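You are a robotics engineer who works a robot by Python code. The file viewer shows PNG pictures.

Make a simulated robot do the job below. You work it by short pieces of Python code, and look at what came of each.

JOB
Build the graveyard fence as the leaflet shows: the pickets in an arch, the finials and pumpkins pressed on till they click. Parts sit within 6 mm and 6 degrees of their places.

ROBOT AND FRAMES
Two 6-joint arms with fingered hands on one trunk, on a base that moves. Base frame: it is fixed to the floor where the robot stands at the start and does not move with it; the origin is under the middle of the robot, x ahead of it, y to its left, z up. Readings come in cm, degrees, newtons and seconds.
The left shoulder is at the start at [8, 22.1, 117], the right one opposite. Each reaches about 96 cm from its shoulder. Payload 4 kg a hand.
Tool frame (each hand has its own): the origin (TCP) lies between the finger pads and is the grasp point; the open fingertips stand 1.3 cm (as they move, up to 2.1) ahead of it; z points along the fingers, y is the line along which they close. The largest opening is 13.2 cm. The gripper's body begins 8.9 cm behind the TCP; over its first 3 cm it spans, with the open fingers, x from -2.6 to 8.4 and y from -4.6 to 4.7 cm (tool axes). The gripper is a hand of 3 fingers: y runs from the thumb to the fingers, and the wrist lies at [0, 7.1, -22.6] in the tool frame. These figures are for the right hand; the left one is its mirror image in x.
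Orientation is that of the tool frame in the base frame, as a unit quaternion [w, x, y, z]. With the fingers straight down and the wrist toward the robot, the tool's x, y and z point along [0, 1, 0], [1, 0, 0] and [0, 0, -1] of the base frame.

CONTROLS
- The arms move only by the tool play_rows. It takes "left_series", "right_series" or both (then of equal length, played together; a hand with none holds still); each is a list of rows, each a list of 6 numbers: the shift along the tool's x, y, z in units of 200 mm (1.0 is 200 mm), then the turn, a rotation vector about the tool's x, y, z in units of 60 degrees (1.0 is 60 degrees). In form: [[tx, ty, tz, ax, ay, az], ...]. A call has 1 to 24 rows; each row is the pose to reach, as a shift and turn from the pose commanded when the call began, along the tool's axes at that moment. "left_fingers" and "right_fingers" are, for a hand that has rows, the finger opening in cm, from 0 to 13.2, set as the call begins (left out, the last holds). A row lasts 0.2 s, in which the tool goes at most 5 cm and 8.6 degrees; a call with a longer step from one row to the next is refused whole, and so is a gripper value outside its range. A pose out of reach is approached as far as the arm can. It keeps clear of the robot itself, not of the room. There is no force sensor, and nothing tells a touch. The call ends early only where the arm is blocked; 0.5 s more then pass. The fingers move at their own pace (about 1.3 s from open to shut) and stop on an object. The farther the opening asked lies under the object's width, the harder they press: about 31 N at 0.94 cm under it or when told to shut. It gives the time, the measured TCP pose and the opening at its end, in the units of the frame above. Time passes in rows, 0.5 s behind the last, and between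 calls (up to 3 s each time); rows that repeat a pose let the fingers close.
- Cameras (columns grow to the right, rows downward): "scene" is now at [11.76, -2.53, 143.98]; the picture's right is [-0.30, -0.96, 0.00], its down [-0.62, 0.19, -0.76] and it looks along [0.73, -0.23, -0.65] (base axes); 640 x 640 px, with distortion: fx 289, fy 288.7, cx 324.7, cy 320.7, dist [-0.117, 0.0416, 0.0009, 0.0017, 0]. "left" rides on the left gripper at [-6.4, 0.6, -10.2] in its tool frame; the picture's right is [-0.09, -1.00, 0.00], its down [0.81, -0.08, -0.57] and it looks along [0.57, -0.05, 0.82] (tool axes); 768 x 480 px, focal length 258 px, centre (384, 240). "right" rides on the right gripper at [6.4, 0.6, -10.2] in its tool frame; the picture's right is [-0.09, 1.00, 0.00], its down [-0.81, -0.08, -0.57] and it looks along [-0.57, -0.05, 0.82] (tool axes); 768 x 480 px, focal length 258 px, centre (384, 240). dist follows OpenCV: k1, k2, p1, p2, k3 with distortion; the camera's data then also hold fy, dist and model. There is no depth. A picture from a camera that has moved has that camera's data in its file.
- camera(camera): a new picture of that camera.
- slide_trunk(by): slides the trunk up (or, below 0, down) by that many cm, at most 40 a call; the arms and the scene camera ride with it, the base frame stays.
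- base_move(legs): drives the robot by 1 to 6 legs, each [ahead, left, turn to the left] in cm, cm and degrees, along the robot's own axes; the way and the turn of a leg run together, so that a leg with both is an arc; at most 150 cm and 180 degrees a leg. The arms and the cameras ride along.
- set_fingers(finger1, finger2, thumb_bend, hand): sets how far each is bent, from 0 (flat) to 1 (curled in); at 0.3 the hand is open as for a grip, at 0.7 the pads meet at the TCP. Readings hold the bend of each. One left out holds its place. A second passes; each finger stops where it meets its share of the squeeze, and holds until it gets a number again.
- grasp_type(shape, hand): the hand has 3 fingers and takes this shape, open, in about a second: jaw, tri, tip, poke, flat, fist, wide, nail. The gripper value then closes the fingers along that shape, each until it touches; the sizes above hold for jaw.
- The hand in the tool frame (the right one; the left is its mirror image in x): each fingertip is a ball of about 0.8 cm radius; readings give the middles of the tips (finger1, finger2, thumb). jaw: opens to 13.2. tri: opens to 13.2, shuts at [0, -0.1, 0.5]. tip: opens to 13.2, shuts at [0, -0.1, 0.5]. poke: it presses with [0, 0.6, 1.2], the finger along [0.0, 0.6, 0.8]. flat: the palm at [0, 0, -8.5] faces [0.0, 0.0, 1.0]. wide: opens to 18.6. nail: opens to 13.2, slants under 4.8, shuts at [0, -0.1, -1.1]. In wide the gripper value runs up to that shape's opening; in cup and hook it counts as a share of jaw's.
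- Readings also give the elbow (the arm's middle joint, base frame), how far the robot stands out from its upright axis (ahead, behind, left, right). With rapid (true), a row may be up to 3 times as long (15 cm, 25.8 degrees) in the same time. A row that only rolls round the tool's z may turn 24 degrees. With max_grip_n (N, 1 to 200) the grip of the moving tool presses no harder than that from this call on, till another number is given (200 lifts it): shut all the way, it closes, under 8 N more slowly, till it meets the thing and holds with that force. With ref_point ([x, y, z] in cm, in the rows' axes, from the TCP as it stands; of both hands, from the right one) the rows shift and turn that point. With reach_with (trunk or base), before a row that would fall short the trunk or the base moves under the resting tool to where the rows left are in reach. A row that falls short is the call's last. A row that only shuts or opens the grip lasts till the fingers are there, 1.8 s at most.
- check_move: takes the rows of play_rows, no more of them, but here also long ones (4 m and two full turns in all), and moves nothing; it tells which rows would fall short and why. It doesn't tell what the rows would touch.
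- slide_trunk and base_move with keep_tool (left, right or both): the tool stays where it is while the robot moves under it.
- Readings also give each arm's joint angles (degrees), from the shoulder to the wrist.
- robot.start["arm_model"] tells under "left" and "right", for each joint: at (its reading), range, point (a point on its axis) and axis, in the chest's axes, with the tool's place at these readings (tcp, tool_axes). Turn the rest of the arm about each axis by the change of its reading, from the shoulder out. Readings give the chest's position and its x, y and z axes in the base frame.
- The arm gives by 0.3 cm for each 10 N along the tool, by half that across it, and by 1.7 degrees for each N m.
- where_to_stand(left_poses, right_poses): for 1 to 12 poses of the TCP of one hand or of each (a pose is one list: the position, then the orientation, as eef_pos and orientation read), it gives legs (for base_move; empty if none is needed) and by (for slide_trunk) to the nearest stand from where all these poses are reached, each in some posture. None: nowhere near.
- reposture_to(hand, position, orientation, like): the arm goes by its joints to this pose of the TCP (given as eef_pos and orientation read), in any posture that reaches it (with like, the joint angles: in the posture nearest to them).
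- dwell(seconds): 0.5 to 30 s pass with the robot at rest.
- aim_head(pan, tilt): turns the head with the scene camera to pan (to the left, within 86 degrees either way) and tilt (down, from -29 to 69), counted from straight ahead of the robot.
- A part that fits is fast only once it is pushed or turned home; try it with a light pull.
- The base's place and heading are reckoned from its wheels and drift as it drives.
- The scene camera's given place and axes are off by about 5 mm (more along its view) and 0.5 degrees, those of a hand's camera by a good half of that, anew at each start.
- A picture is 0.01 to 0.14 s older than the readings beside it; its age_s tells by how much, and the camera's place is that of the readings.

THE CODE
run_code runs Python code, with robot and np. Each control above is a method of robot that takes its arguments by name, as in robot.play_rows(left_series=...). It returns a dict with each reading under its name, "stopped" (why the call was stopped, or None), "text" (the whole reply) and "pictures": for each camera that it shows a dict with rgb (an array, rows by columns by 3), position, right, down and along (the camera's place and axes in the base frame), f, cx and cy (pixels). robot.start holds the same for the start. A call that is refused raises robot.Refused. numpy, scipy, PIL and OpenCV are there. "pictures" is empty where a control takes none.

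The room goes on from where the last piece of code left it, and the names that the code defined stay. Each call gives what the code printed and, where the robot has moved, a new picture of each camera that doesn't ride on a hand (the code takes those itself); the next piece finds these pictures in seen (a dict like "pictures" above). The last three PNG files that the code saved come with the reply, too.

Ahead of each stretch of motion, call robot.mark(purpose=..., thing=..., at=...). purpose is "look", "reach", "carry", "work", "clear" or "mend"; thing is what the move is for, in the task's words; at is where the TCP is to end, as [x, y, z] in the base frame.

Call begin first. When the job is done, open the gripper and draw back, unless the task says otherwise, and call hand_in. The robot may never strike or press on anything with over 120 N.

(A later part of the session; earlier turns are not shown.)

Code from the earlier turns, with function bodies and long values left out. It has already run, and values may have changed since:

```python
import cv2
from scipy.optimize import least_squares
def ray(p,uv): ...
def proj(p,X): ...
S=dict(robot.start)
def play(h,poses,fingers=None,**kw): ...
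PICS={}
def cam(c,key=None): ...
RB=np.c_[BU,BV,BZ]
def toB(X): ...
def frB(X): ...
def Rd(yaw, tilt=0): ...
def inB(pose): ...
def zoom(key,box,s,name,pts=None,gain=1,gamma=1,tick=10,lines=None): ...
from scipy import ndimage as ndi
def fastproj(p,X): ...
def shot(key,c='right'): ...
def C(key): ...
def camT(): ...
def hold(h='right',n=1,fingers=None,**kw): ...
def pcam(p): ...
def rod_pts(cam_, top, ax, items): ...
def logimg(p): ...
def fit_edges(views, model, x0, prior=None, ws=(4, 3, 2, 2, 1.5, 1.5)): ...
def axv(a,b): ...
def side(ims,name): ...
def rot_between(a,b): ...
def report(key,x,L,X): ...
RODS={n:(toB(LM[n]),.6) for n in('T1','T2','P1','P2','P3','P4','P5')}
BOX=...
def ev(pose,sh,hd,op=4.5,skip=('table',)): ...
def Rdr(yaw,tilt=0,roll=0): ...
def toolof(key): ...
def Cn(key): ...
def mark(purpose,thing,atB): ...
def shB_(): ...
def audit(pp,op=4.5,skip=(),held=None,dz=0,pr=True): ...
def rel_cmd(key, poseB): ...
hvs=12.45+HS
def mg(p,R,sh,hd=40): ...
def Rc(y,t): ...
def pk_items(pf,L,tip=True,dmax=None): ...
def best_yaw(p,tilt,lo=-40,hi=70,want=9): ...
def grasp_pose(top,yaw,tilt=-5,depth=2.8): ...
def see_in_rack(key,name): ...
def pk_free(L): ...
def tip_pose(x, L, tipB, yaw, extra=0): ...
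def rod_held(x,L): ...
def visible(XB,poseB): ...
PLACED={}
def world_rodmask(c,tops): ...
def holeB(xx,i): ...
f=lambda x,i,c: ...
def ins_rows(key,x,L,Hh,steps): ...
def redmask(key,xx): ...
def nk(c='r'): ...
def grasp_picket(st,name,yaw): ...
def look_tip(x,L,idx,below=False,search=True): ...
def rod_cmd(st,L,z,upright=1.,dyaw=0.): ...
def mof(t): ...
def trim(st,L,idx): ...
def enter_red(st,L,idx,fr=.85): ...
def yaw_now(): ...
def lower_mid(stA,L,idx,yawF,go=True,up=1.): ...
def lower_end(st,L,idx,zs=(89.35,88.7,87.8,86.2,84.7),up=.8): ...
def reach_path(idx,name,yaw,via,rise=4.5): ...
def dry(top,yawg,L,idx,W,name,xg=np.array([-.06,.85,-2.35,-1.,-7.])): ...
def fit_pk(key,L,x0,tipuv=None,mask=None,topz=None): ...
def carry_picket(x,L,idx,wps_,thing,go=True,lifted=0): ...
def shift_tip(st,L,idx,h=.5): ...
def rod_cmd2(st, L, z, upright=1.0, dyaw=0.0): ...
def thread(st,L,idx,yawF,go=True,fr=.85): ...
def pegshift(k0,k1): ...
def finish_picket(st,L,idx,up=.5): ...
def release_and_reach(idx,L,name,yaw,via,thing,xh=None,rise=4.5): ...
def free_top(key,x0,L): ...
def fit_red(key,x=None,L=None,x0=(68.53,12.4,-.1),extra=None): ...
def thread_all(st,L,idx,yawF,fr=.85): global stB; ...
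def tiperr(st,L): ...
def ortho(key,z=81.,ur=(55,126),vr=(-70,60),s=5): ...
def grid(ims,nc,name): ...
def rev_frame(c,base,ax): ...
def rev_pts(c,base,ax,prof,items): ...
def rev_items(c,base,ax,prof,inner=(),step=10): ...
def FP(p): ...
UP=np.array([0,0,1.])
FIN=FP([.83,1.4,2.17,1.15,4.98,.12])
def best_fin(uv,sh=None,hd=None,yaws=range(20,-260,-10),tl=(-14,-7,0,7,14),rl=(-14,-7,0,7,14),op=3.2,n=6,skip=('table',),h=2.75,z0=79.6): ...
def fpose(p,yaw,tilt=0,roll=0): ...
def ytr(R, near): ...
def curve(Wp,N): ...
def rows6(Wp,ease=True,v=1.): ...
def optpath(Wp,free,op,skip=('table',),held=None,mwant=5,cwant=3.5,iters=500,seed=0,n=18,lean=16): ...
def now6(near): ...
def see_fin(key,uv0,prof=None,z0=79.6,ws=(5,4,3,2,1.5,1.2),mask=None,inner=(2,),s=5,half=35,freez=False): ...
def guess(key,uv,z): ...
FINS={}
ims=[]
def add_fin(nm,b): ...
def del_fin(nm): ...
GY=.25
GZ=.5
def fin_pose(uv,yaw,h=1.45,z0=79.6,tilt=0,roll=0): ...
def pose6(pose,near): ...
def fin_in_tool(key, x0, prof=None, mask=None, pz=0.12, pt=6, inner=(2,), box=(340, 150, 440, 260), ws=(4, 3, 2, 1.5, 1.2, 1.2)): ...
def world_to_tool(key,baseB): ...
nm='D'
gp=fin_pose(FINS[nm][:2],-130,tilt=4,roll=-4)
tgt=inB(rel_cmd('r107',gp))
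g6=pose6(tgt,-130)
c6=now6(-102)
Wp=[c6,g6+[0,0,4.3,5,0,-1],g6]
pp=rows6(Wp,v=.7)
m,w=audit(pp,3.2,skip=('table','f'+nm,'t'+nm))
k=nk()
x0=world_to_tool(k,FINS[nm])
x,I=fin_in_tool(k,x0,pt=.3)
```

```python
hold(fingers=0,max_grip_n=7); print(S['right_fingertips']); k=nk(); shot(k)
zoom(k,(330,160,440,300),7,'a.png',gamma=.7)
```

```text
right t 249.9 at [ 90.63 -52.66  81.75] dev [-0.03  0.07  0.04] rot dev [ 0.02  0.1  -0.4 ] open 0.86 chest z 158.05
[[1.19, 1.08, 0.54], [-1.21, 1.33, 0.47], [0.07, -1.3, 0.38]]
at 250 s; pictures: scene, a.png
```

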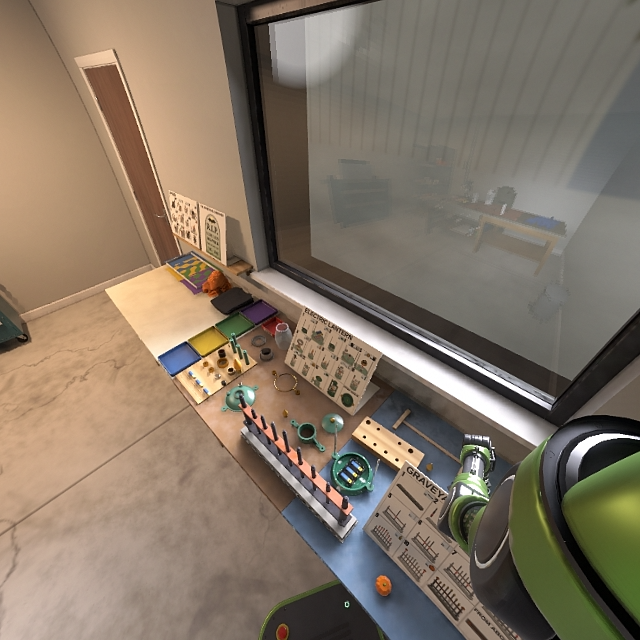

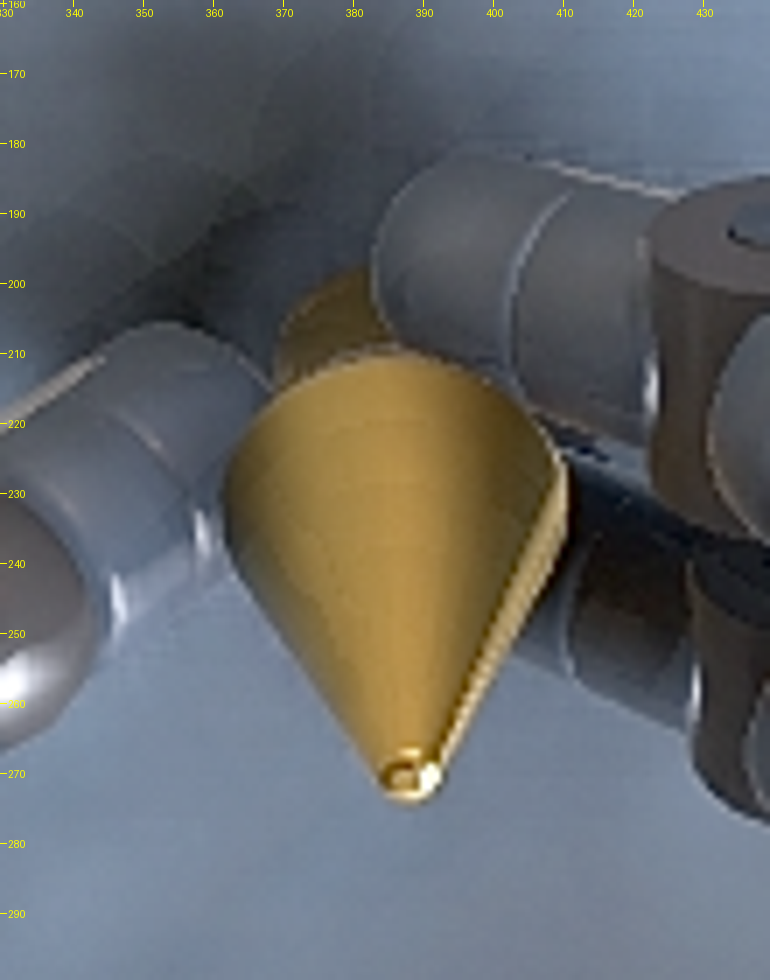

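```python
def fin_in_tool(key,x0,prof=None,pz=.15,pt=15,inner=(2,),box=(345,185,425,295),ws=(6,4,3,2,1.5,1.2,1.2),held=True,show=True):
    prof=prof or FIN; ct=pcam(camT()); x=np.array(x0,float); V=[(ct,logimg(PICS[key]),None)]
    rgb=PICS[key]['rgb'].astype(float); gold=(rgb[...,0]-rgb[...,2])/(rgb.sum(2)+20)
    for w in (ws[:2],ws[2:4],ws[4:]):
        its=rev_items(ct,x[:3],-axv(*x[3:]),prof,inner=inner,step=8)
        if held:
            uv=fastproj(ct,rev_pts(ct,x[:3],-axv(*x[3:]),prof,its)[0])
            its=[it for it,q in zip(its,uv) if not(it[1]<2 and q[0]>380.5)]
        mdl=lambda x,i,c:rev_pts(c,x[:3],-axv(*x[3:]),prof,its)
        x,sd,e=fit_edges(V,mdl,x,lambda y:[(y[2]-x0[2])/pz,(y[3]-x0[3])/pt,(y[4]-x0[4])/pt],w)
    print(key,'base in tool',x[:3],'tilt',x[3:],'sd',sd,'med %.2f'%e)
    return x,zoom(key,box,7,None,pts=fastproj(ct,mdl(x,0,ct)[0]),gamma=.7)
def fin_search(key,x0):
    # coarse search over place and tilt by overlap with the gold pixels
    rgb=PICS[key]['rgb'].astype(float); g=((rgb[...,0]-rgb[...,2])/(rgb.sum(2)+20)>.1)&(rgb[...,1]>.68*rgb[...,0]); g=g[180:310,340:440].astype(np.float32); ct=pcam(camT()); th=np.radians(np.arange(0,360,20))
    def sc(x):
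        ax,e1,e2,D,H=rev_frame(ct,x[:3],-axv(*x[3:])); P=np.vstack([x[:3]+ax*h+r*(np.outer(np.cos(th),e1)+np.outer(np.sin(th),e2)) for h,r in FIN[2:]])
        m=np.zeros(g.shape,np.uint8); cv2.fillConvexPoly(m,cv2.convexHull(((fastproj(ct,P)-[340,180])*8).round().astype(np.int32)),1,shift=3); return (m*g).sum()-1.0*(m*(1-g)).sum()
    x=np.array(x0,float); b=sc(x); rng=np.random.default_rng(0)
    for i in range(500):
        d=rng.normal(size=4)*[.08,.08,3,3]*(1 if i<300 else .4); y=x+[d[0]+np.radians(d[2])*2.2,d[1]+np.radians(d[3])*2.2,0,d[2],d[3]]; s=sc(y)
        if s>b: b,x=s,y
    return x
xs=fin_search(k,x); print(xs); x1,I=fin_in_tool(k,xs); side([I],'a.png')
```

```text
[-0.26  0.29  1.95 -0.85 -0.26]
r109 base in tool [-0.29  0.18  1.81] tilt [-2.19 -1.71] sd [0.03 0.01 0.04 0.41 0.23] med 0.11
at 250 s; pictures: a.png
```

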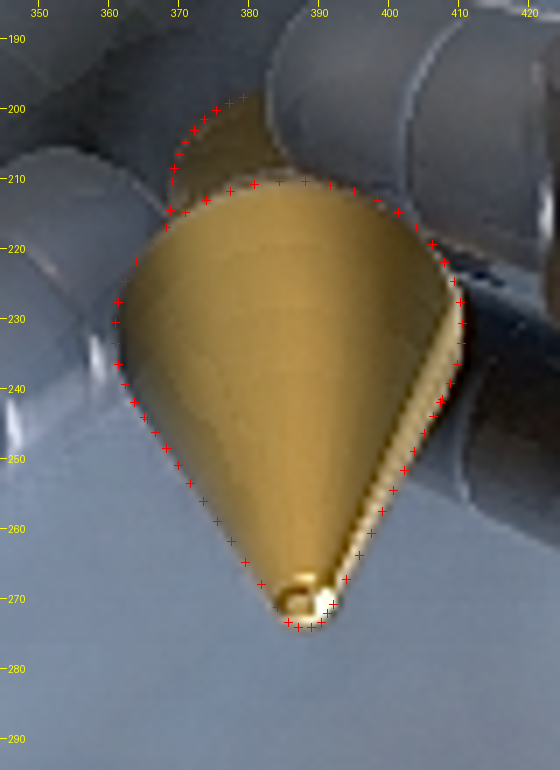

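```python
def cap_pose(x,baseB,yaw):
    # tool pose (bench) that holds the part upright with its base at baseB
    R=Rd(yaw,0)@rot_between(axv(*x[3:]),np.array([0,0,1.])); return np.array(baseB,float)-R@x[:3],R
def fin_held(x,r=1.0,l=3.): a=axv(*x[3:]); return dict(part=(x[:3]-a*(r*.8),x[:3]-a*l,r))
def plan_carry(x,idx,yawP,near,mid,hover=1.5,r=1.0,top=None,up=4.,iters=450,op=1.):
    top=PLACED[idx] if top is None else top
    c6=now6(near); e6=pose6(cap_pose(x,top+[0,0,hover],yawP),yawP)
    Wp=[c6,c6+[0,0,up,0,0,0]]+mid+[e6+[1.2,0,2.,0,0,0],e6]
    sk=('table','plate','F%d'%idx)
    Wp=optpath(Wp,list(range(2,len(Wp)-1)),op,skip=sk,held=fin_held(x,r),iters=iters,cwant=3.)
    pp=rows6(Wp,v=.9); m,w=audit(pp,op,skip=sk,held=fin_held(x,r)); return pp,m,w
del_fin('D'); idx=7
pp,m,w=plan_carry(x1,idx,-10,-130,[[98.5,-33,94,-100,0,-5],[96,-26,104,-68,-2,-5],[88,-16,113,-30,-4,-3]])
```

```text
cost 9.57 iters 449
[[  98.6  -35.7   81.7 -129.7    4.    -3.9]
 [  98.6  -35.7   85.7 -129.7    4.    -3.9]
 [  97.8  -31.8   91.6 -100.6    2.    -5.2]
 [  96.1  -27.1   99.5  -77.9    0.    -5.9]
 [  87.7  -17.5  111.4  -36.    -4.1   -0.5]
 [  73.4   -6.3  109.2   -6.7   -2.1    0.1]
 [  68.7   -4.3  107.4  -10.    -1.7   -2.2]]
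0 [ 98.63 -35.67  83.72] m 13 D 67.8 [  54.   52.  -27. -102.  -42.] [(3.1, 'leaf', 'fore1'), (3.2, 'fG', 'f1c')]
1 [ 98.62 -35.63  86.4 ] m 8 D 65.7 [  53.   61.  -28. -107.  -45.] [(3.7, 'leaf', 'fore1'), (3.9, 'tG', 'f1c')]
2 [ 98.53 -35.16  87.86] m 6 D 64.3 [  52.   66.  -30. -109.  -49.] [(4.2, 'leaf', 'fore1'), (4.2, 'tG', 'f1c')]
3 [ 98.35 -34.31  88.92] m 7 D 63.0 [  50.   70.  -32. -108.  -55.] [(4.3, 'tG', 'f1c'), (4.7, 'leaf', 'fore1')]
4 [ 98.12 -33.24  89.9 ] m 8 D 61.7 [  48.   74.  -34. -107.  -62.] [(4.7, 'tG', 'f1c'), (5.1, 'leaf', 'fore2')]
5 [ 97.86 -32.14  91.1 ] m 9 D 60.2 [  46.   79.  -36. -106.  -68.] [(4.8, 'leaf', 'cam'), (5.4, 'tG', 'part')]
6 [ 97.58 -31.06  92.84] m 9 D 58.5 [  44.   84.  -38. -106.  -73.] [(3.6, 'leaf', 'cam'), (6.7, 'tG', 'part')]
7 [ 97.19 -29.81  95.06] m 8 D 56.3 [  41.   89.  -39. -107.  -79.] [(2.9, 'leaf', 'cam'), (8.8, 'tG', 'part')]
8 [ 96.71 -28.46  97.43] m 7 D 54.1 [  39.   95.  -40. -108.  -85.] [(3.3, 'leaf', 'cam'), (11.1, 'tG', 'part')]
9 [ 96.13 -27.09  99.6 ] m 6 D 52.0 [  36.  100.  -41. -109.  -91.] [(4.1, 'leaf', 'cam'), (13.4, 'tG', 'part')]
10 [ 95.39 -25.77 101.72] m 6 D 49.8 [  34.  105.  -41. -109.  -96.] [(5.2, 'leaf', 'f1a'), (13.8, 'lanR', 'f1a')]
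11 [ 94.45 -24.47 104.03] m 6 D 47.3 [  31.  110.  -41. -109. -101.] [(4.2, 'leaf', 'f1b'), (12.7, 'lanR', 'f1a')]
12 [ 93.32 -23.14 106.31] m 5 D 44.6 [  28.  116.  -41. -110. -105.] [(3.3, 'leaf', 'f1b'), (12.0, 'lanR', 'f1b')]
13 [ 92.03 -21.78 108.39] m 5 D 42.1 [  26.  121.  -40. -110. -109.] [(3.0, 'leaf', 'f1c'), (11.2, 'lanR', 'f1b')]
14 [ 90.58 -20.33 110.05] m 5 D 40.0 [  22.  125.  -39. -110. -113.] [(3.0, 'leaf', 'f1c'), (10.3, 'lanR', 'f2b')]
15 [ 88.99 -18.78 111.11] m 5 D 38.5 [  19.  128.  -39. -110. -115.] [(3.3, 'leaf', 'part'), (9.3, 'lanR', 'f2c')]
16 [ 87.26 -17.09 111.38] m 6 D 37.7 [  14.  129.  -38. -109. -116.] [(3.0, 'leaf', 'part'), (7.6, 'lanR', 'f2c')]
17 [ 85.06 -15.03 111.23] m 7 D 37.3 [   8.  130.  -38. -108. -116.] [(3.5, 'leaf', 'part'), (5.7, 'lanR', 'f2c')]
18 [ 82.38 -12.69 110.9 ] m 8 D 37.2 [   1.  130.  -38. -107. -116.] [(4.2, 'lanR', 'part'), (5.1, 'leaf', 'thc')]
19 [ 79.39 -10.3  110.43] m 8 D 37.6 [  -7.  129.  -38. -107. -115.] [(4.4, 'lanR', 'thc'), (7.5, 'leaf', 'thb')]
20 [ 76.3   -8.08 109.86] m 8 D 38.4 [ -14.  128.  -39. -107. -112.] [(5.5, 'postR', 'f1c'), (6.0, 'lanR', 'thc')]
21 [ 73.29  -6.26 109.21] m 6 D 39.5 [ -21.  126.  -41. -109. -108.] [(3.5, 'postR', 'f1c'), (6.2, 'F6', 'f2c')]
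22 [ 70.27  -4.89 108.1 ] m 2 D 41.6 [ -27.  122.  -42. -113. -102.] [(2.8, 'postR', 'f1c'), (3.7, 'F6', 'f2c')]
23 [ 68.72  -4.31 107.41] m -0 D 42.9 [ -30.  119.  -42. -115.  -99.] [(3.0, 'F6', 'f2c'), (3.4, 'postR', 'f1c')]
rows 24 min margin -0.3 worst (2.8, 'postR', 'f1c')
at 250 s; pictures: none, as the robot has not moved
```

```python
for i_ in range(1,8):
    o=[]
    for y in (0,10,20,30,40,50):
        m,c=ev(cap_pose(x1,PLACED[i_]+[0,0,1.5],y),*shB_(),1.,('F%d'%i_,)); m2,c2=ev(cap_pose(x1,PLACED[i_]+[0,0,-1.7],y),*shB_(),3.2,('F%d'%i_,)); o.append((y,m,c2[0]))
    print(i_,o)
pp,m,w=plan_carry(x1,idx,18,-130,[[97.8,-31.8,91.6,-100,2,-5],[96,-27,99.5,-78,0,-6],[87.7,-17.5,111.4,-30,-4,-.5]],iters=350)
```

```text
1 [(0, 5.9, 3.2), (10, 10.8, 2.7), (20, 15.7, 2.3), (30, 20.3, 1.8), (40, 24.6, 1.2), (50, 28.4, 0.6)]
2 [(0, 14.5, 3.2), (10, 19.5, 2.7), (20, 24.5, 2.3), (30, 29.4, 1.8), (40, 33.9, 1.2), (50, 28.7, 0.6)]
3 [(0, 6.9, 3.2), (10, 12.1, 2.7), (20, 17.2, 2.3), (30, 22.0, 1.8), (40, 26.5, 1.2), (50, 25.0, 0.6)]
4 [(0, 0.8, 3.8), (10, 6.0, 3.4), (20, 11.0, 3.0), (30, 15.7, 2.7), (40, 20.0, 2.5), (50, 21.9, 2.4)]
5 [(0, 1.1, 3.6), (10, 6.6, 3.4), (20, 11.9, 3.0), (30, 16.9, 2.7), (40, 21.5, 2.5), (50, 22.4, 2.0)]
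6 [(0, 2.7, 3.6), (10, 8.5, 3.4), (20, 14.1, 3.0), (30, 19.5, 2.7), (40, 24.5, 2.5), (50, 23.5, 2.0)]
7 [(0, 5.6, 3.4), (10, 11.7, 3.0), (20, 17.7, 2.5), (30, 21.7, 2.0), (40, 20.5, 1.3), (50, 19.4, 0.8)]
cost 10.13 iters 349
[[  98.6  -35.7   81.7 -129.7    4.    -3.9]
 [  98.6  -35.7   85.7 -129.7    4.    -3.9]
 [  97.8  -31.8   91.6 -104.3    3.    -4.1]
 [  96.   -27.    99.5  -79.8    1.2   -5.4]
 [  87.7  -17.4  111.4  -26.5    0.3   -4. ]
 [  70.9   -5.   108.5   13.6   -1.3   -2.2]
 [  68.8   -4.2  107.4   18.    -1.7   -2.2]]
0 [ 98.63 -35.67  83.68] m 13 D 67.8 [  54.   52.  -27. -102.  -42.] [(3.1, 'leaf', 'fore1'), (3.2, 'fG', 'f1c')]
1 [ 98.62 -35.62  86.44] m 8 D 65.7 [  53.   61.  -28. -107.  -45.] [(3.8, 'leaf', 'fore1'), (3.9, 'tG', 'f1c')]
2 [ 98.51 -35.    88.06] m 6 D 64.2 [  52.   66.  -30. -109.  -50.] [(4.2, 'tG', 'f1c'), (4.3, 'leaf', 'fore1')]
3 [ 98.31 -33.91  89.29] m 6 D 62.7 [  49.   71.  -33. -109.  -55.] [(4.4, 'tG', 'f1c'), (4.9, 'leaf', 'fore1')]
4 [ 98.05 -32.66  90.51] m 7 D 61.2 [  47.   76.  -35. -108.  -61.] [(5.1, 'tG', 'f1c'), (5.2, 'leaf', 'fore2')]
5 [ 97.77 -31.52  92.05] m 7 D 59.5 [  44.   81.  -37. -108.  -67.] [(4.1, 'leaf', 'cam'), (6.1, 'tG', 'part')]
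6 [ 97.41 -30.35  94.01] m 6 D 57.6 [  42.   86.  -38. -109.  -73.] [(3.0, 'leaf', 'cam'), (7.8, 'tG', 'part')]
7 [ 96.95 -29.11  96.14] m 6 D 55.5 [  40.   91.  -40. -109.  -79.] [(2.8, 'leaf', 'cam'), (9.8, 'tG', 'part')]
8 [ 96.42 -27.86  98.2 ] m 5 D 53.6 [  37.   96.  -41. -110.  -84.] [(3.3, 'leaf', 'cam'), (12.0, 'tG', 'part')]
9 [ 95.83 -26.67  99.99] m 5 D 51.7 [  35.  100.  -42. -110.  -89.] [(4.1, 'leaf', 'cam'), (13.9, 'tG', 'part')]
10 [ 95.17 -25.57 101.77] m 5 D 49.9 [  32.  105.  -43. -110.  -94.] [(4.9, 'leaf', 'f1a'), (13.3, 'lanR', 'f1a')]
11 [ 94.45 -24.52 103.63] m 6 D 47.9 [  30.  109.  -43. -109.  -99.] [(4.2, 'leaf', 'f1b'), (12.4, 'lanR', 'f1a')]
12 [ 93.65 -23.51 105.48] m 6 D 45.9 [  27.  113.  -44. -109. -104.] [(3.3, 'leaf', 'f1b'), (11.8, 'lanR', 'f1a')]
13 [ 92.76 -22.5  107.22] m 6 D 44.0 [  25.  117.  -44. -109. -109.] [(3.1, 'leaf', 'f1b'), (11.4, 'lanR', 'f1b')]
14 [ 91.78 -21.45 108.77] m 6 D 42.2 [  22.  121.  -44. -109. -113.] [(3.0, 'leaf', 'f1c'), (10.7, 'lanR', 'f2b')]
15 [ 90.68 -20.35 110.04] m 7 D 40.6 [  19.  124.  -43. -108. -117.] [(3.0, 'leaf', 'f1c'), (9.9, 'lanR', 'f2b')]
16 [ 89.48 -19.15 110.94] m 8 D 39.3 [  16.  126.  -43. -107. -120.] [(3.4, 'leaf', 'part'), (9.3, 'lanR', 'f2b')]
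17 [ 88.14 -17.84 111.37] m 9 D 38.3 [  13.  128.  -42. -106. -122.] [(3.1, 'leaf', 'part'), (8.3, 'lanR', 'f2c')]
18 [ 86.57 -16.32 111.36] m 10 D 37.7 [   8.  129.  -41. -105. -124.] [(3.0, 'leaf', 'part'), (6.7, 'lanR', 'f2c')]
19 [ 84.46 -14.45 111.17] m 11 D 37.4 [   3.  130.  -40. -104. -124.] [(3.8, 'leaf', 'thc'), (5.2, 'lanR', 'f2c')]
20 [ 81.93 -12.36 110.84] m 12 D 37.3 [  -3.  130.  -40. -103. -123.] [(4.1, 'lanR', 'part'), (5.6, 'leaf', 'thc')]
21 [ 79.11 -10.19 110.38] m 12 D 37.6 [  -9.  129.  -40. -103. -122.] [(4.5, 'lanR', 'thc'), (7.8, 'postR', 'f1b')]
22 [ 76.14  -8.1  109.8 ] m 13 D 38.2 [ -16.  128.  -39. -102. -121.] [(5.5, 'postR', 'f1c'), (6.2, 'lanR', 'thc')]
23 [ 73.17  -6.24 109.11] m 14 D 39.0 [ -22.  127.  -39. -101. -120.] [(3.4, 'postR', 'f1c'), (6.3, 'F6', 'f2c')]
24 [ 70.3   -4.75 108.25] m 15 D 40.0 [ -27.  125.  -38. -100. -120.] [(2.6, 'postR', 'f1c'), (4.1, 'F6', 'f2c')]
25 [ 68.82  -4.19 107.41] m 16 D 40.7 [ -30.  124.  -37.  -99. -119.] [(2.8, 'postR', 'f1c'), (3.7, 'F6', 'f2c')]
rows 26 min margin 5.2 worst (2.6, 'postR', 'f1c')
at 250 s; pictures: none, as the robot has not moved
```

```python
mark('carry','finial',PLACED[idx]+[0,0,.6])
play('right',pp[:2],fingers=0,max_grip_n=22); print(S['right_fingertips']); k=nk(); shot(k)
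x2,I=fin_in_tool(k,fin_search(k,x1))
if abs(x2[3]-x1[3])<8 and abs(x2[4]-x1[4])<8 and S['right_opening']>.4:
    play('right',pp[2:]); k=nk(); shot(k); x3,I2=fin_in_tool(k,x2); side([I,I2,zoom(k,(340,130,420,240),7,None,gamma=.8)],'a.png')
else: side([I],'a.png')
```

```text
right t 251.0 at [ 90.5  -52.63  86.62] dev [-0.17  0.05  0.18] rot dev [-0.12  0.05 -0.29] open 0.82 chest z 158.05
[[1.22, 0.68, 0.4], [-1.24, 1.37, 0.35], [-0.04, -0.96, 0.23]]
r110 base in tool [-0.22  0.31  1.57] tilt [-0.05 -5.52] sd [0.03 0.01 0.05 0.47 0.25] med 0.08
right t 256.3 at [ 66.99 -16.39 107.46] dev [0.03 0.03 0.05] rot dev [-0.11 -0.09 -0.11] open 0.7 chest z 157.86
r111 base in tool [-0.58  0.3   1.58] tilt [-6.91 -5.12] sd [0.05 0.02 0.06 0.57 0.32] med 0.19
at 256 s; pictures: scene, a.png
```

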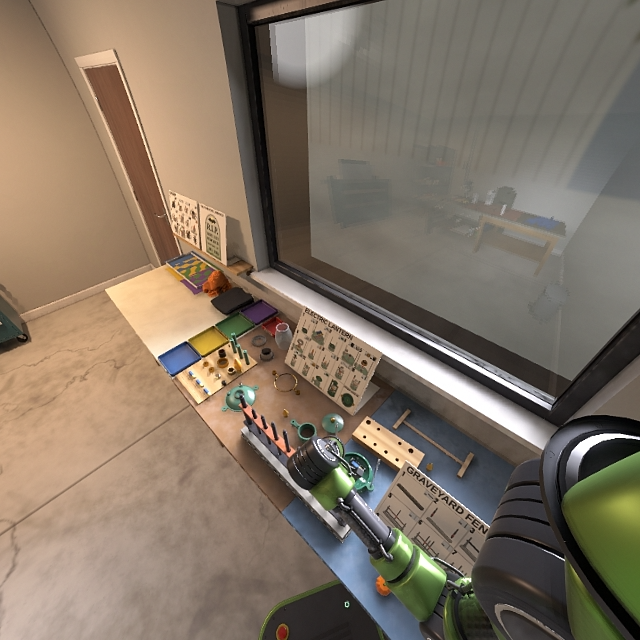

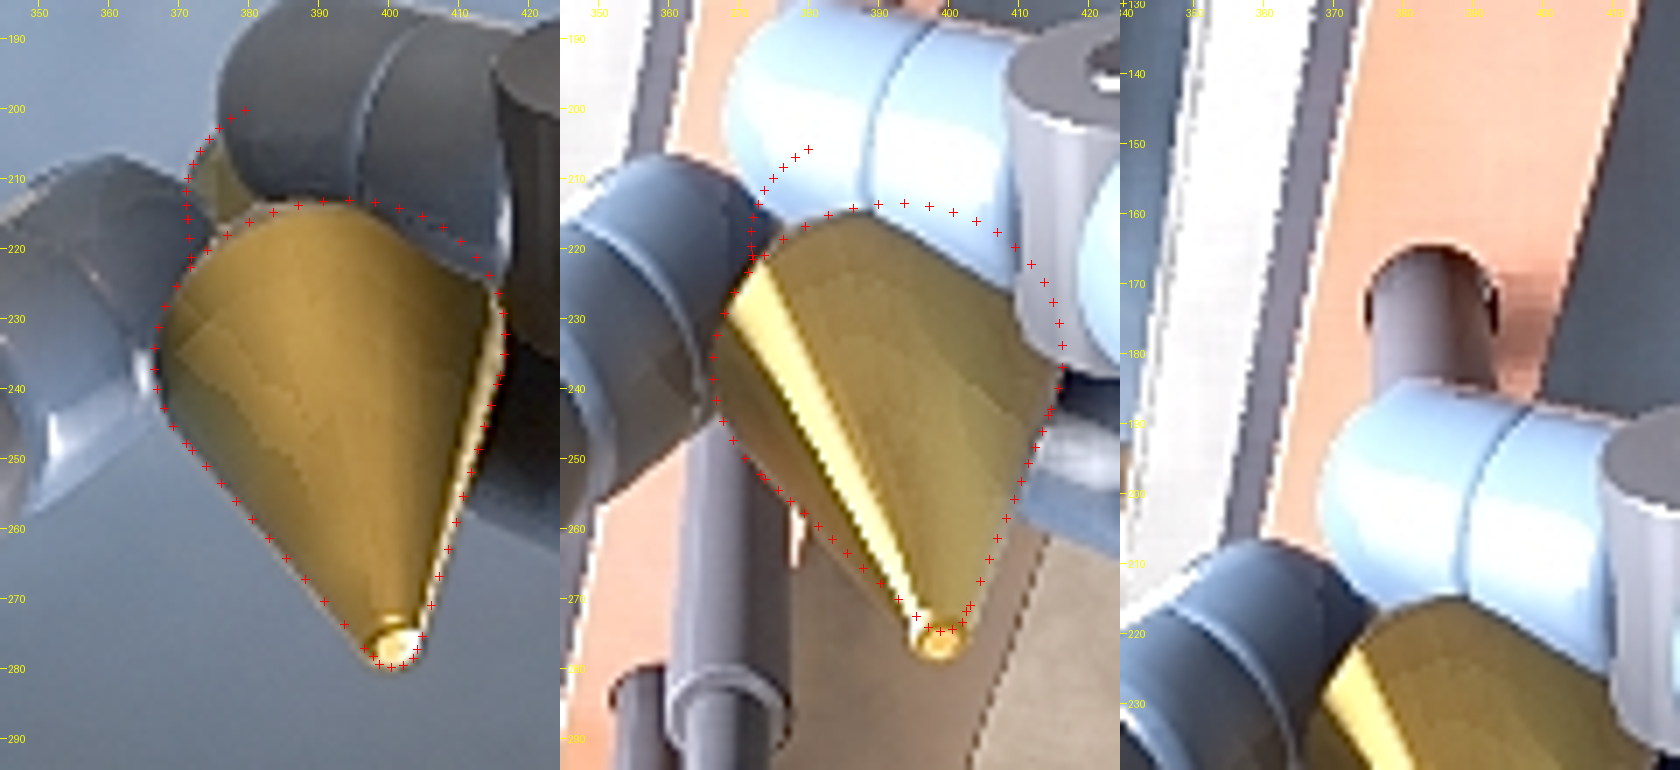

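```python
print(S['right_fingertips'],S['right_bend'])
def goldness(key):
    rgb=ndi.gaussian_filter(PICS[key]['rgb'].astype(float),(.6,.6,0)); return (rgb[...,1]-rgb[...,2])/(rgb.sum(2)+20), rgb[...,1]/(rgb[...,0]+1)
def fin_in_tool(key,x0,prof=None,pz=.2,pt=15,inner=(2,),box=(345,185,425,295),ws=(3,2.5,2,1.5,1.2,1.2),held=True,show=True):
    prof=prof or FIN; ct=pcam(camT()); x=np.array(x0,float); V=[(ct,logimg(PICS[key]),None)]; g,gr=goldness(key)
    for w in (ws[:2],ws[2:4],ws[4:]):
        its=rev_items(ct,x[:3],-axv(*x[3:]),prof,inner=inner,step=8)
        P_,T_=rev_pts(ct,x[:3],-axv(*x[3:]),prof,its); uv=fastproj(ct,P_); ax=-axv(*x[3:])
        cen=fastproj(ct,np.array([x[:3]+ax*((p-x[:3])@ax) for p in P_])); d=cen-uv; d/=np.linalg.norm(d,axis=1)[:,None]+1e-9
        q=(uv+d*2.2).round().astype(int); ok=(g[q[:,1],q[:,0]]>.055)&(gr[q[:,1],q[:,0]]>.66)
        its=[it for it,o in zip(its,ok) if o or (it[0]=='ring' and it[1]==3)]
        mdl=lambda x,i,c:rev_pts(c,x[:3],-axv(*x[3:]),prof,its)
        x,sd,e=fit_edges(V,mdl,x,lambda y:[(y[2]-x0[2])/pz,(y[3]-x0[3])/pt,(y[4]-x0[4])/pt],w)
    print(key,'base in tool',x[:3],'tilt',x[3:],'sd',sd,'med %.2f'%e,len(its))
    return x,zoom(key,box,7,None,pts=fastproj(ct,mdl(x,0,ct)[0]),gamma=.7)
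def fin_from_tip(key,x0,tipuv):
    # turn the model about its ridge so that its tip falls on tipuv
    ct=pcam(camT()); x0=np.array(x0,float); cen=x0[:3]-axv(*x0[3:])*2.17
    s=least_squares(lambda a:fastproj(ct,np.array([cen-axv(*a)*2.8]))[0]-tipuv,x0[3:]); return np.r_[cen+axv(*s.x)*2.17,s.x]
k='r111'
x3,I=fin_in_tool(k,fin_from_tip(k,x2+[-.08,0,0,0,0],(398.3,275.8))); x2b,I0=fin_in_tool('r110',x2); x1b,I1=fin_in_tool('r109',x1)
side([I1,I0,I],'a.png')
```

```text
[[1.22, 0.4, 0.31], [-1.22, 1.16, 0.44], [-0.04, -0.96, 0.23]] [0.72, 0.68, 0.68]
r111 base in tool [-0.41  0.36  1.57] tilt [-3.15 -3.64] sd [0.05 0.02 0.06 0.72 0.39] med 0.20 44
r110 base in tool [-0.24  0.31  1.58] tilt [-0.12 -5.54] sd [0.04 0.02 0.05 0.56 0.28] med 0.10 53
r109 base in tool [-0.28  0.18  1.8 ] tilt [-2.19 -1.69] sd [0.03 0.01 0.04 0.42 0.25] med 0.12 68
at 256 s; pictures: a.png
```

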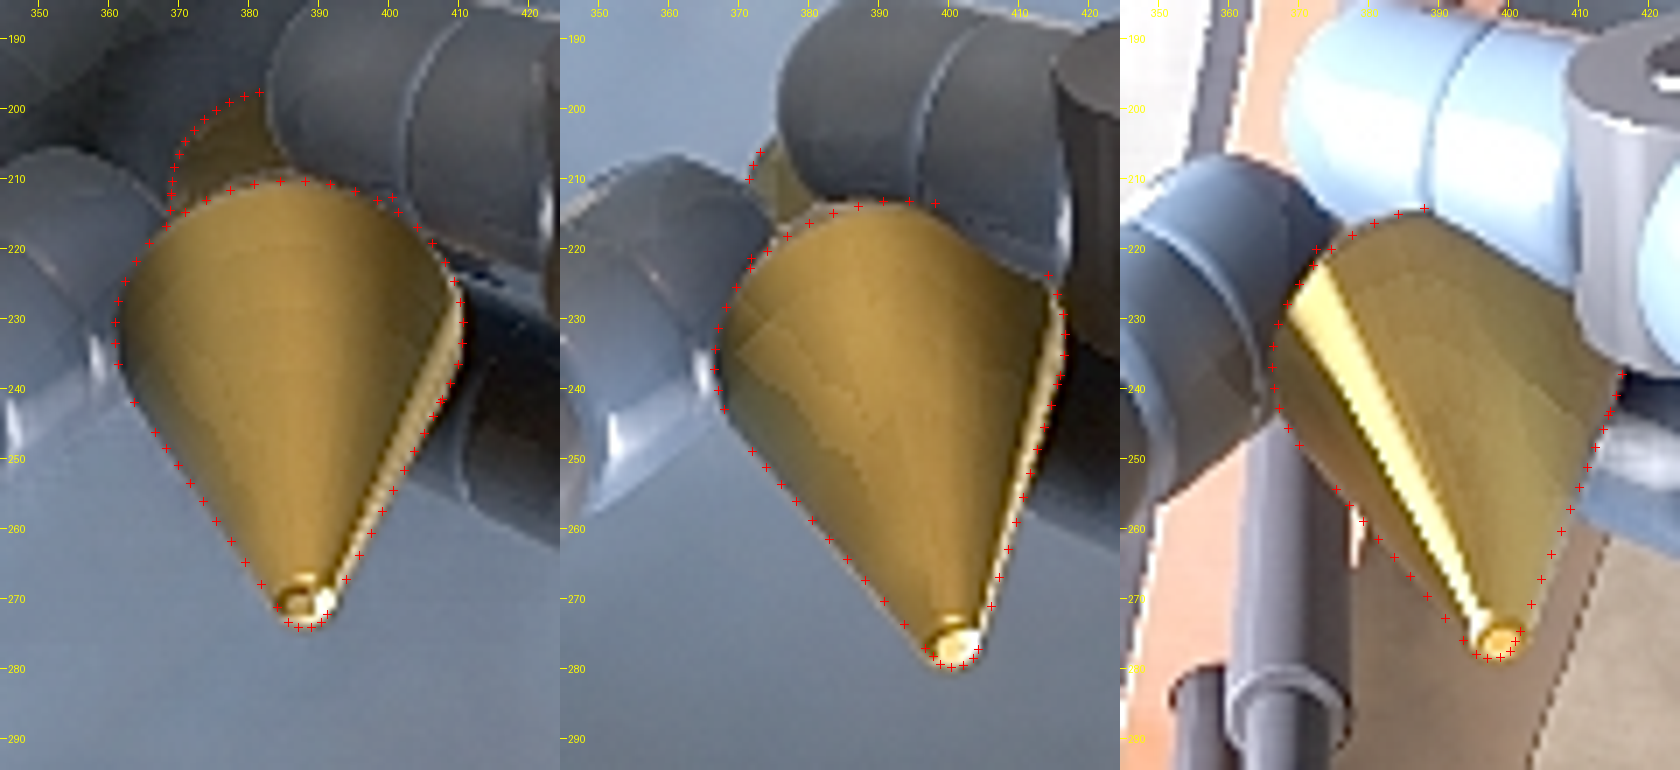

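```python
def fit_uv(key,items,top0,mask=None,ws=(4,3,2,1.5,1.2),search=.0,freez=None):
    c=pcam(Cn(key)); img=logimg(PICS[key]); top0=np.array(top0,float)
    if search:
        G=np.sqrt(sum(ndi.gaussian_gradient_magnitude(img[...,j],.9)**2 for j in range(3))); best=(-1,)
        for a in np.arange(-search,search+.01,.05):
            for b in np.arange(-search,search+.01,.05):
                uv=fastproj(c,rod_pts(c,frB(top0+[a,b,0]),UP,items)[0]); g=np.minimum(ndi.map_coordinates(G,[uv[:,1],uv[:,0]],order=1),.15)
                if mask is not None: g=g*(mask[np.clip(uv[:,1].astype(int),0,479),np.clip(uv[:,0].astype(int),0,767)]==0)
                s=np.sqrt(g).mean()*np.exp(-(a*a+b*b)/8)
                if s>best[0]: best=(s,a,b)
        top0=top0+[best[1],best[2],0]; ws=(2,1.5,1.2)
    mdl=lambda y,i,c:rod_pts(c,frB(np.r_[y[:2],top0[2]] if len(y)==2 else y),UP,items)
    y,sd,e=fit_edges([(c,img,mask)],mdl,top0[:2] if not freez else top0,None,ws); 
    print(key,y,'sd',sd,'med %.2f'%e); return (np.r_[y,top0[2]] if len(y)==2 else y),fastproj(c,mdl(y,0,c)[0])
HOLE=[('arc',0,.69,-100,100,21)]
PEG=[('arc',.08,.39,95,265,13),('sil',.3,1.,.4,1,4),('sil',.3,1.,.4,-1,4),('arc',1.22,.6,-85,85,13),('sil',1.5,3.,.6,1,5),('sil',1.5,3.,.6,-1,5)]
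h6,u1=fit_uv('r106',HOLE,[68.5,hvs[7],99.53],search=.4); t6,u2=fit_uv('r106',PEG,[68.5,hvs[7],104.1],search=.5); print('top-hole',t6-h6)
t6z,_=fit_uv('r106',PEG,t6,freez=True,ws=(1.5,1.2))
h1,u3=fit_uv('r111',HOLE,[68.5,hvs[7],99.53],search=.4); tn,u4=fit_uv('r111',PEG,[68.5,hvs[6],106.6],search=.5); tnz,_=fit_uv('r111',PEG,tn,freez=True,ws=(1.5,1.2))
side([zoom('r106',(360,190,425,285),8,None,pts=np.vstack([u1,u2])),zoom('r111',(350,155,405,320),5,None,pts=np.vstack([u3,u4]))],'a.png')
report('r111',x3,0,frB(h1+[0,0,4.57]))
```

```text
r106 [68.37 -4.12] sd [0.01 0.01] med 0.21
r106 [68.21 -3.82] sd [0.01 0.01] med 0.23
top-hole [-0.16  0.3   4.57]
r106 [ 68.26  -3.9  104.2 ] sd [0.03 0.05 0.07] med 0.15
r111 [68.55 -4.16] sd [0.02 0.02] med 0.09
r111 [68.44  1.63] sd [0.01 0.02] med 0.26
r111 [ 68.38   1.98 106.25] sd [0.03 0.15 0.16] med 0.12
tip [ 68.41  -3.97 105.86] hole [ 68.55  -4.16 104.1 ] tip-hole [-0.15  0.19  1.76] lean of foot u,v deg [1.61 1.32]
at 256 s; pictures: a.png
```

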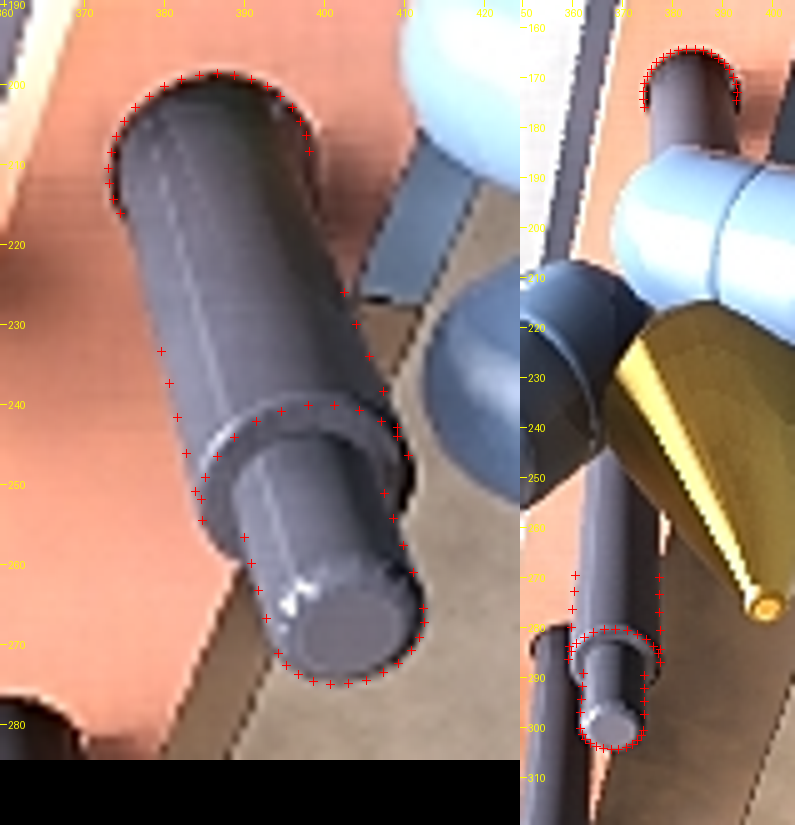

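```python
def cap_cmd(st,z,up=1.):
    k,x,Hh=st; return rod_cmd((k,x,Hh),0,z,up)
def base_now(k,x): pa,Ra=toolof(k); return toB(pa+Ra@x[:3])
peg=h1+[-.11,.2,0]; peg[2]=104.15; stF=('r111',x3,peg)
pp=[cap_cmd(stF,z) for z in(105.1,104.55,104.25,103.95,103.6)]
print([round(mof(t),1) for t in pp])
play('right',pp); k=nk(); shot(k); x4,I=fin_in_tool(k,x3); print('base',base_now(k,x4))
side([I,zoom(k,(340,150,430,330),4.3,None,gamma=.8)],'a.png')
```

```text
[np.float64(16.6), np.float64(17.4), np.float64(17.8), np.float64(18.2), np.float64(18.7)]
right t 257.8 at [ 67.02 -16.36 105.18] dev [-0.03  0.03  0.03] rot dev [-0.35  0.13 -0.21] open 0.7 chest z 157.86
r112 base in tool [-0.4   0.35  1.53] tilt [-3.42 -4.54] sd [0.04 0.02 0.05 0.61 0.37] med 0.13 46
base [ 68.36  -3.87 103.72]
at 258 s; pictures: scene, a.png
```

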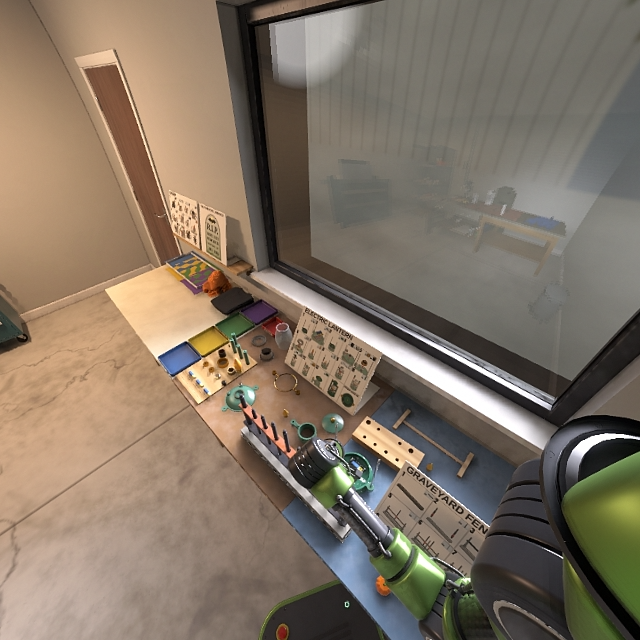

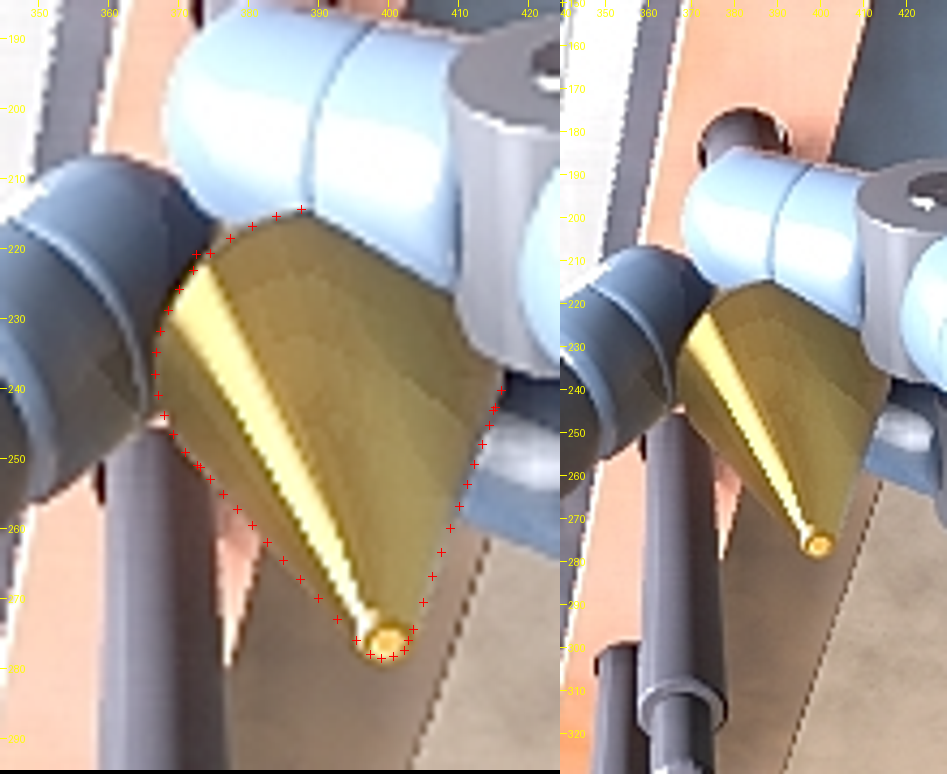

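```python
mark('work','finial',peg+[0,0,.2])
play('right',[cap_cmd(stF,z) for z in(103.25,102.9,102.6)]); k=nk(); shot(k); x5,I=fin_in_tool(k,x4); print('base',base_now(k,x5))
play('right',[cap_cmd(stF,z) for z in(102.3,102.05)]); k=nk(); shot(k); x6,I2=fin_in_tool(k,x5); print('base',base_now(k,x6)); print(S['right_fingertips'])
side([I,I2,zoom(k,(340,150,430,330),4.3,None,gamma=.8)],'a.png')
```

```text
right t 258.9 at [ 67.03 -16.24 104.61] dev [-0.03  0.15  0.46] rot dev [ 0.05  0.07 -0.13] open 0.76 chest z 157.95
r113 base in tool [-0.39  0.35  1.47] tilt [-4.07 -3.65] sd [0.04 0.02 0.06 0.62 0.37] med 0.16 47
base [ 68.38  -3.93 102.97]
right t 259.7 at [ 66.96 -16.3  104.31] dev [-0.09  0.09  0.71] rot dev [ 0.06  0.07 -0.06] open 0.84 chest z 157.88
r114 base in tool [-0.61  0.47  1.26] tilt [-8.99 -3.17] sd [0.05 0.02 0.06 0.74 0.44] med 0.15 45
base [ 68.15  -3.66 103.  ]
[[1.22, 0.28, 0.31], [-1.24, 1.07, 0.31], [-0.08, -0.83, 0.17]]
at 260 s; pictures: scene, a.png
```

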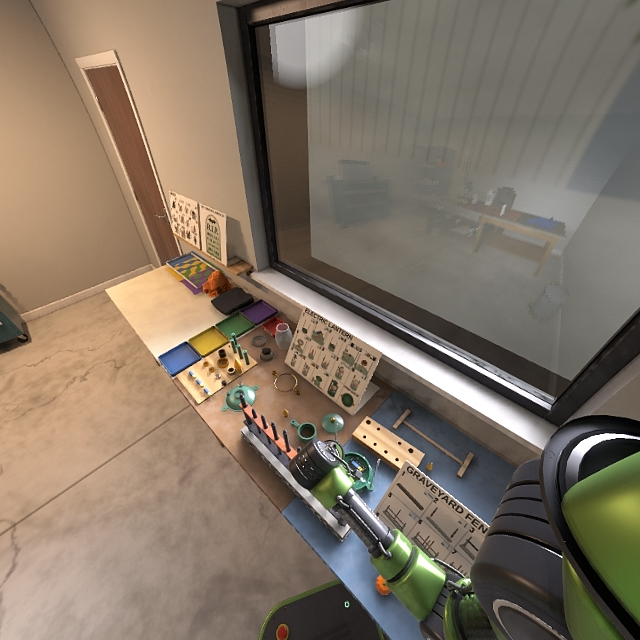

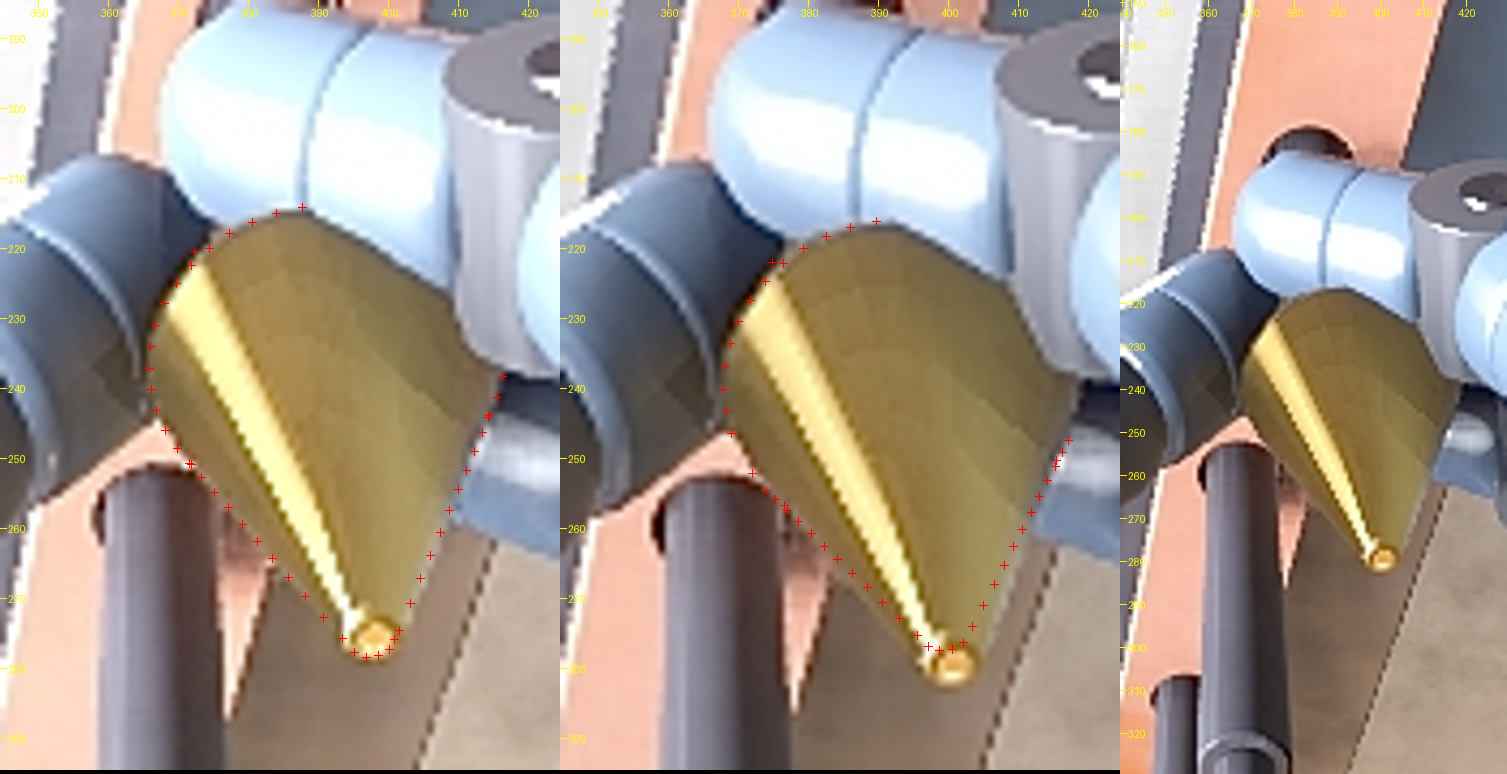

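```python
p=cam('left','l2'); print(toB(np.array(p['position'])), RB.T@np.array(p['along']), S['left_eef_pos'] if 'left_eef_pos' in S else [k for k in S])
shot('s114','scene'); c=C('s114'); uv=proj(c,frB([68.5,-4,103])); print(uv,toB(np.array(c['position'])))
side([zoom('l2',(0,0,768,480),1,None,tick=50),zoom('s114',(280,430,380,550),5,None)],'a.png')
```

```text
[ -9.05  20.62 110.47] [-0.75 -0.12 -0.65] [-14.08, 22.51, 102.24]
[328.67 483.89] [ 47.09 -22.47 185.12]
at 260 s; pictures: a.png
```

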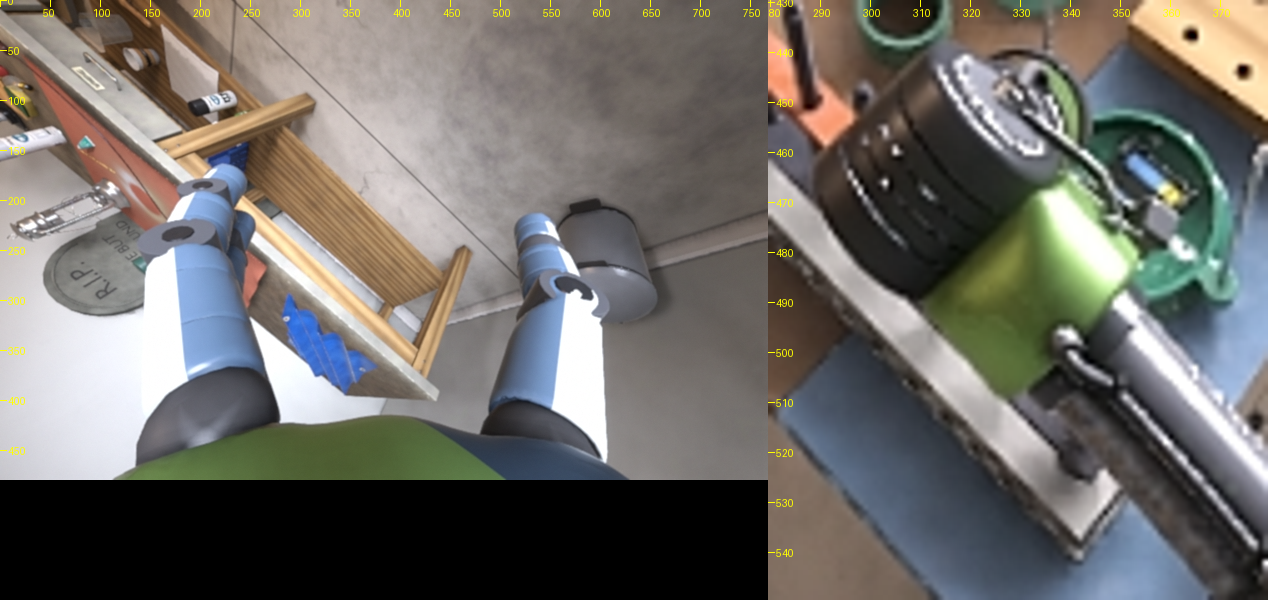

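```python
mark('work','finial',peg+[0,0,1.5])
play('right',[cap_cmd(stF,z) for z in(102.5,102.75,102.75,103.1,103.6,104.1)],fingers=.5); print(S['right_fingertips']); k=nk(); shot(k)
x7,I=fin_in_tool(k,fin_search(k,x5)); print('base',base_now(k,x7))
side([I,zoom(k,(355,160,410,230),11,None,gamma=.7)],'a.png')
```

```text
right t 261.3 at [ 67.04 -16.17 105.76] dev [-0.01  0.22  0.11] rot dev [-0.1  -0.1  -0.21] open 0.68 chest z 158.04
[[1.08, 0.67, 0.53], [-1.19, 1.37, 0.45], [0.03, -0.98, 0.33]]
r115 base in tool [0.36 0.64 1.41] tilt [15.01  1.98] sd [0.15 0.03 0.08 2.92 0.84] med 0.13 55
base [ 68.29  -4.58 104.39]
at 261 s; pictures: scene, a.png
```

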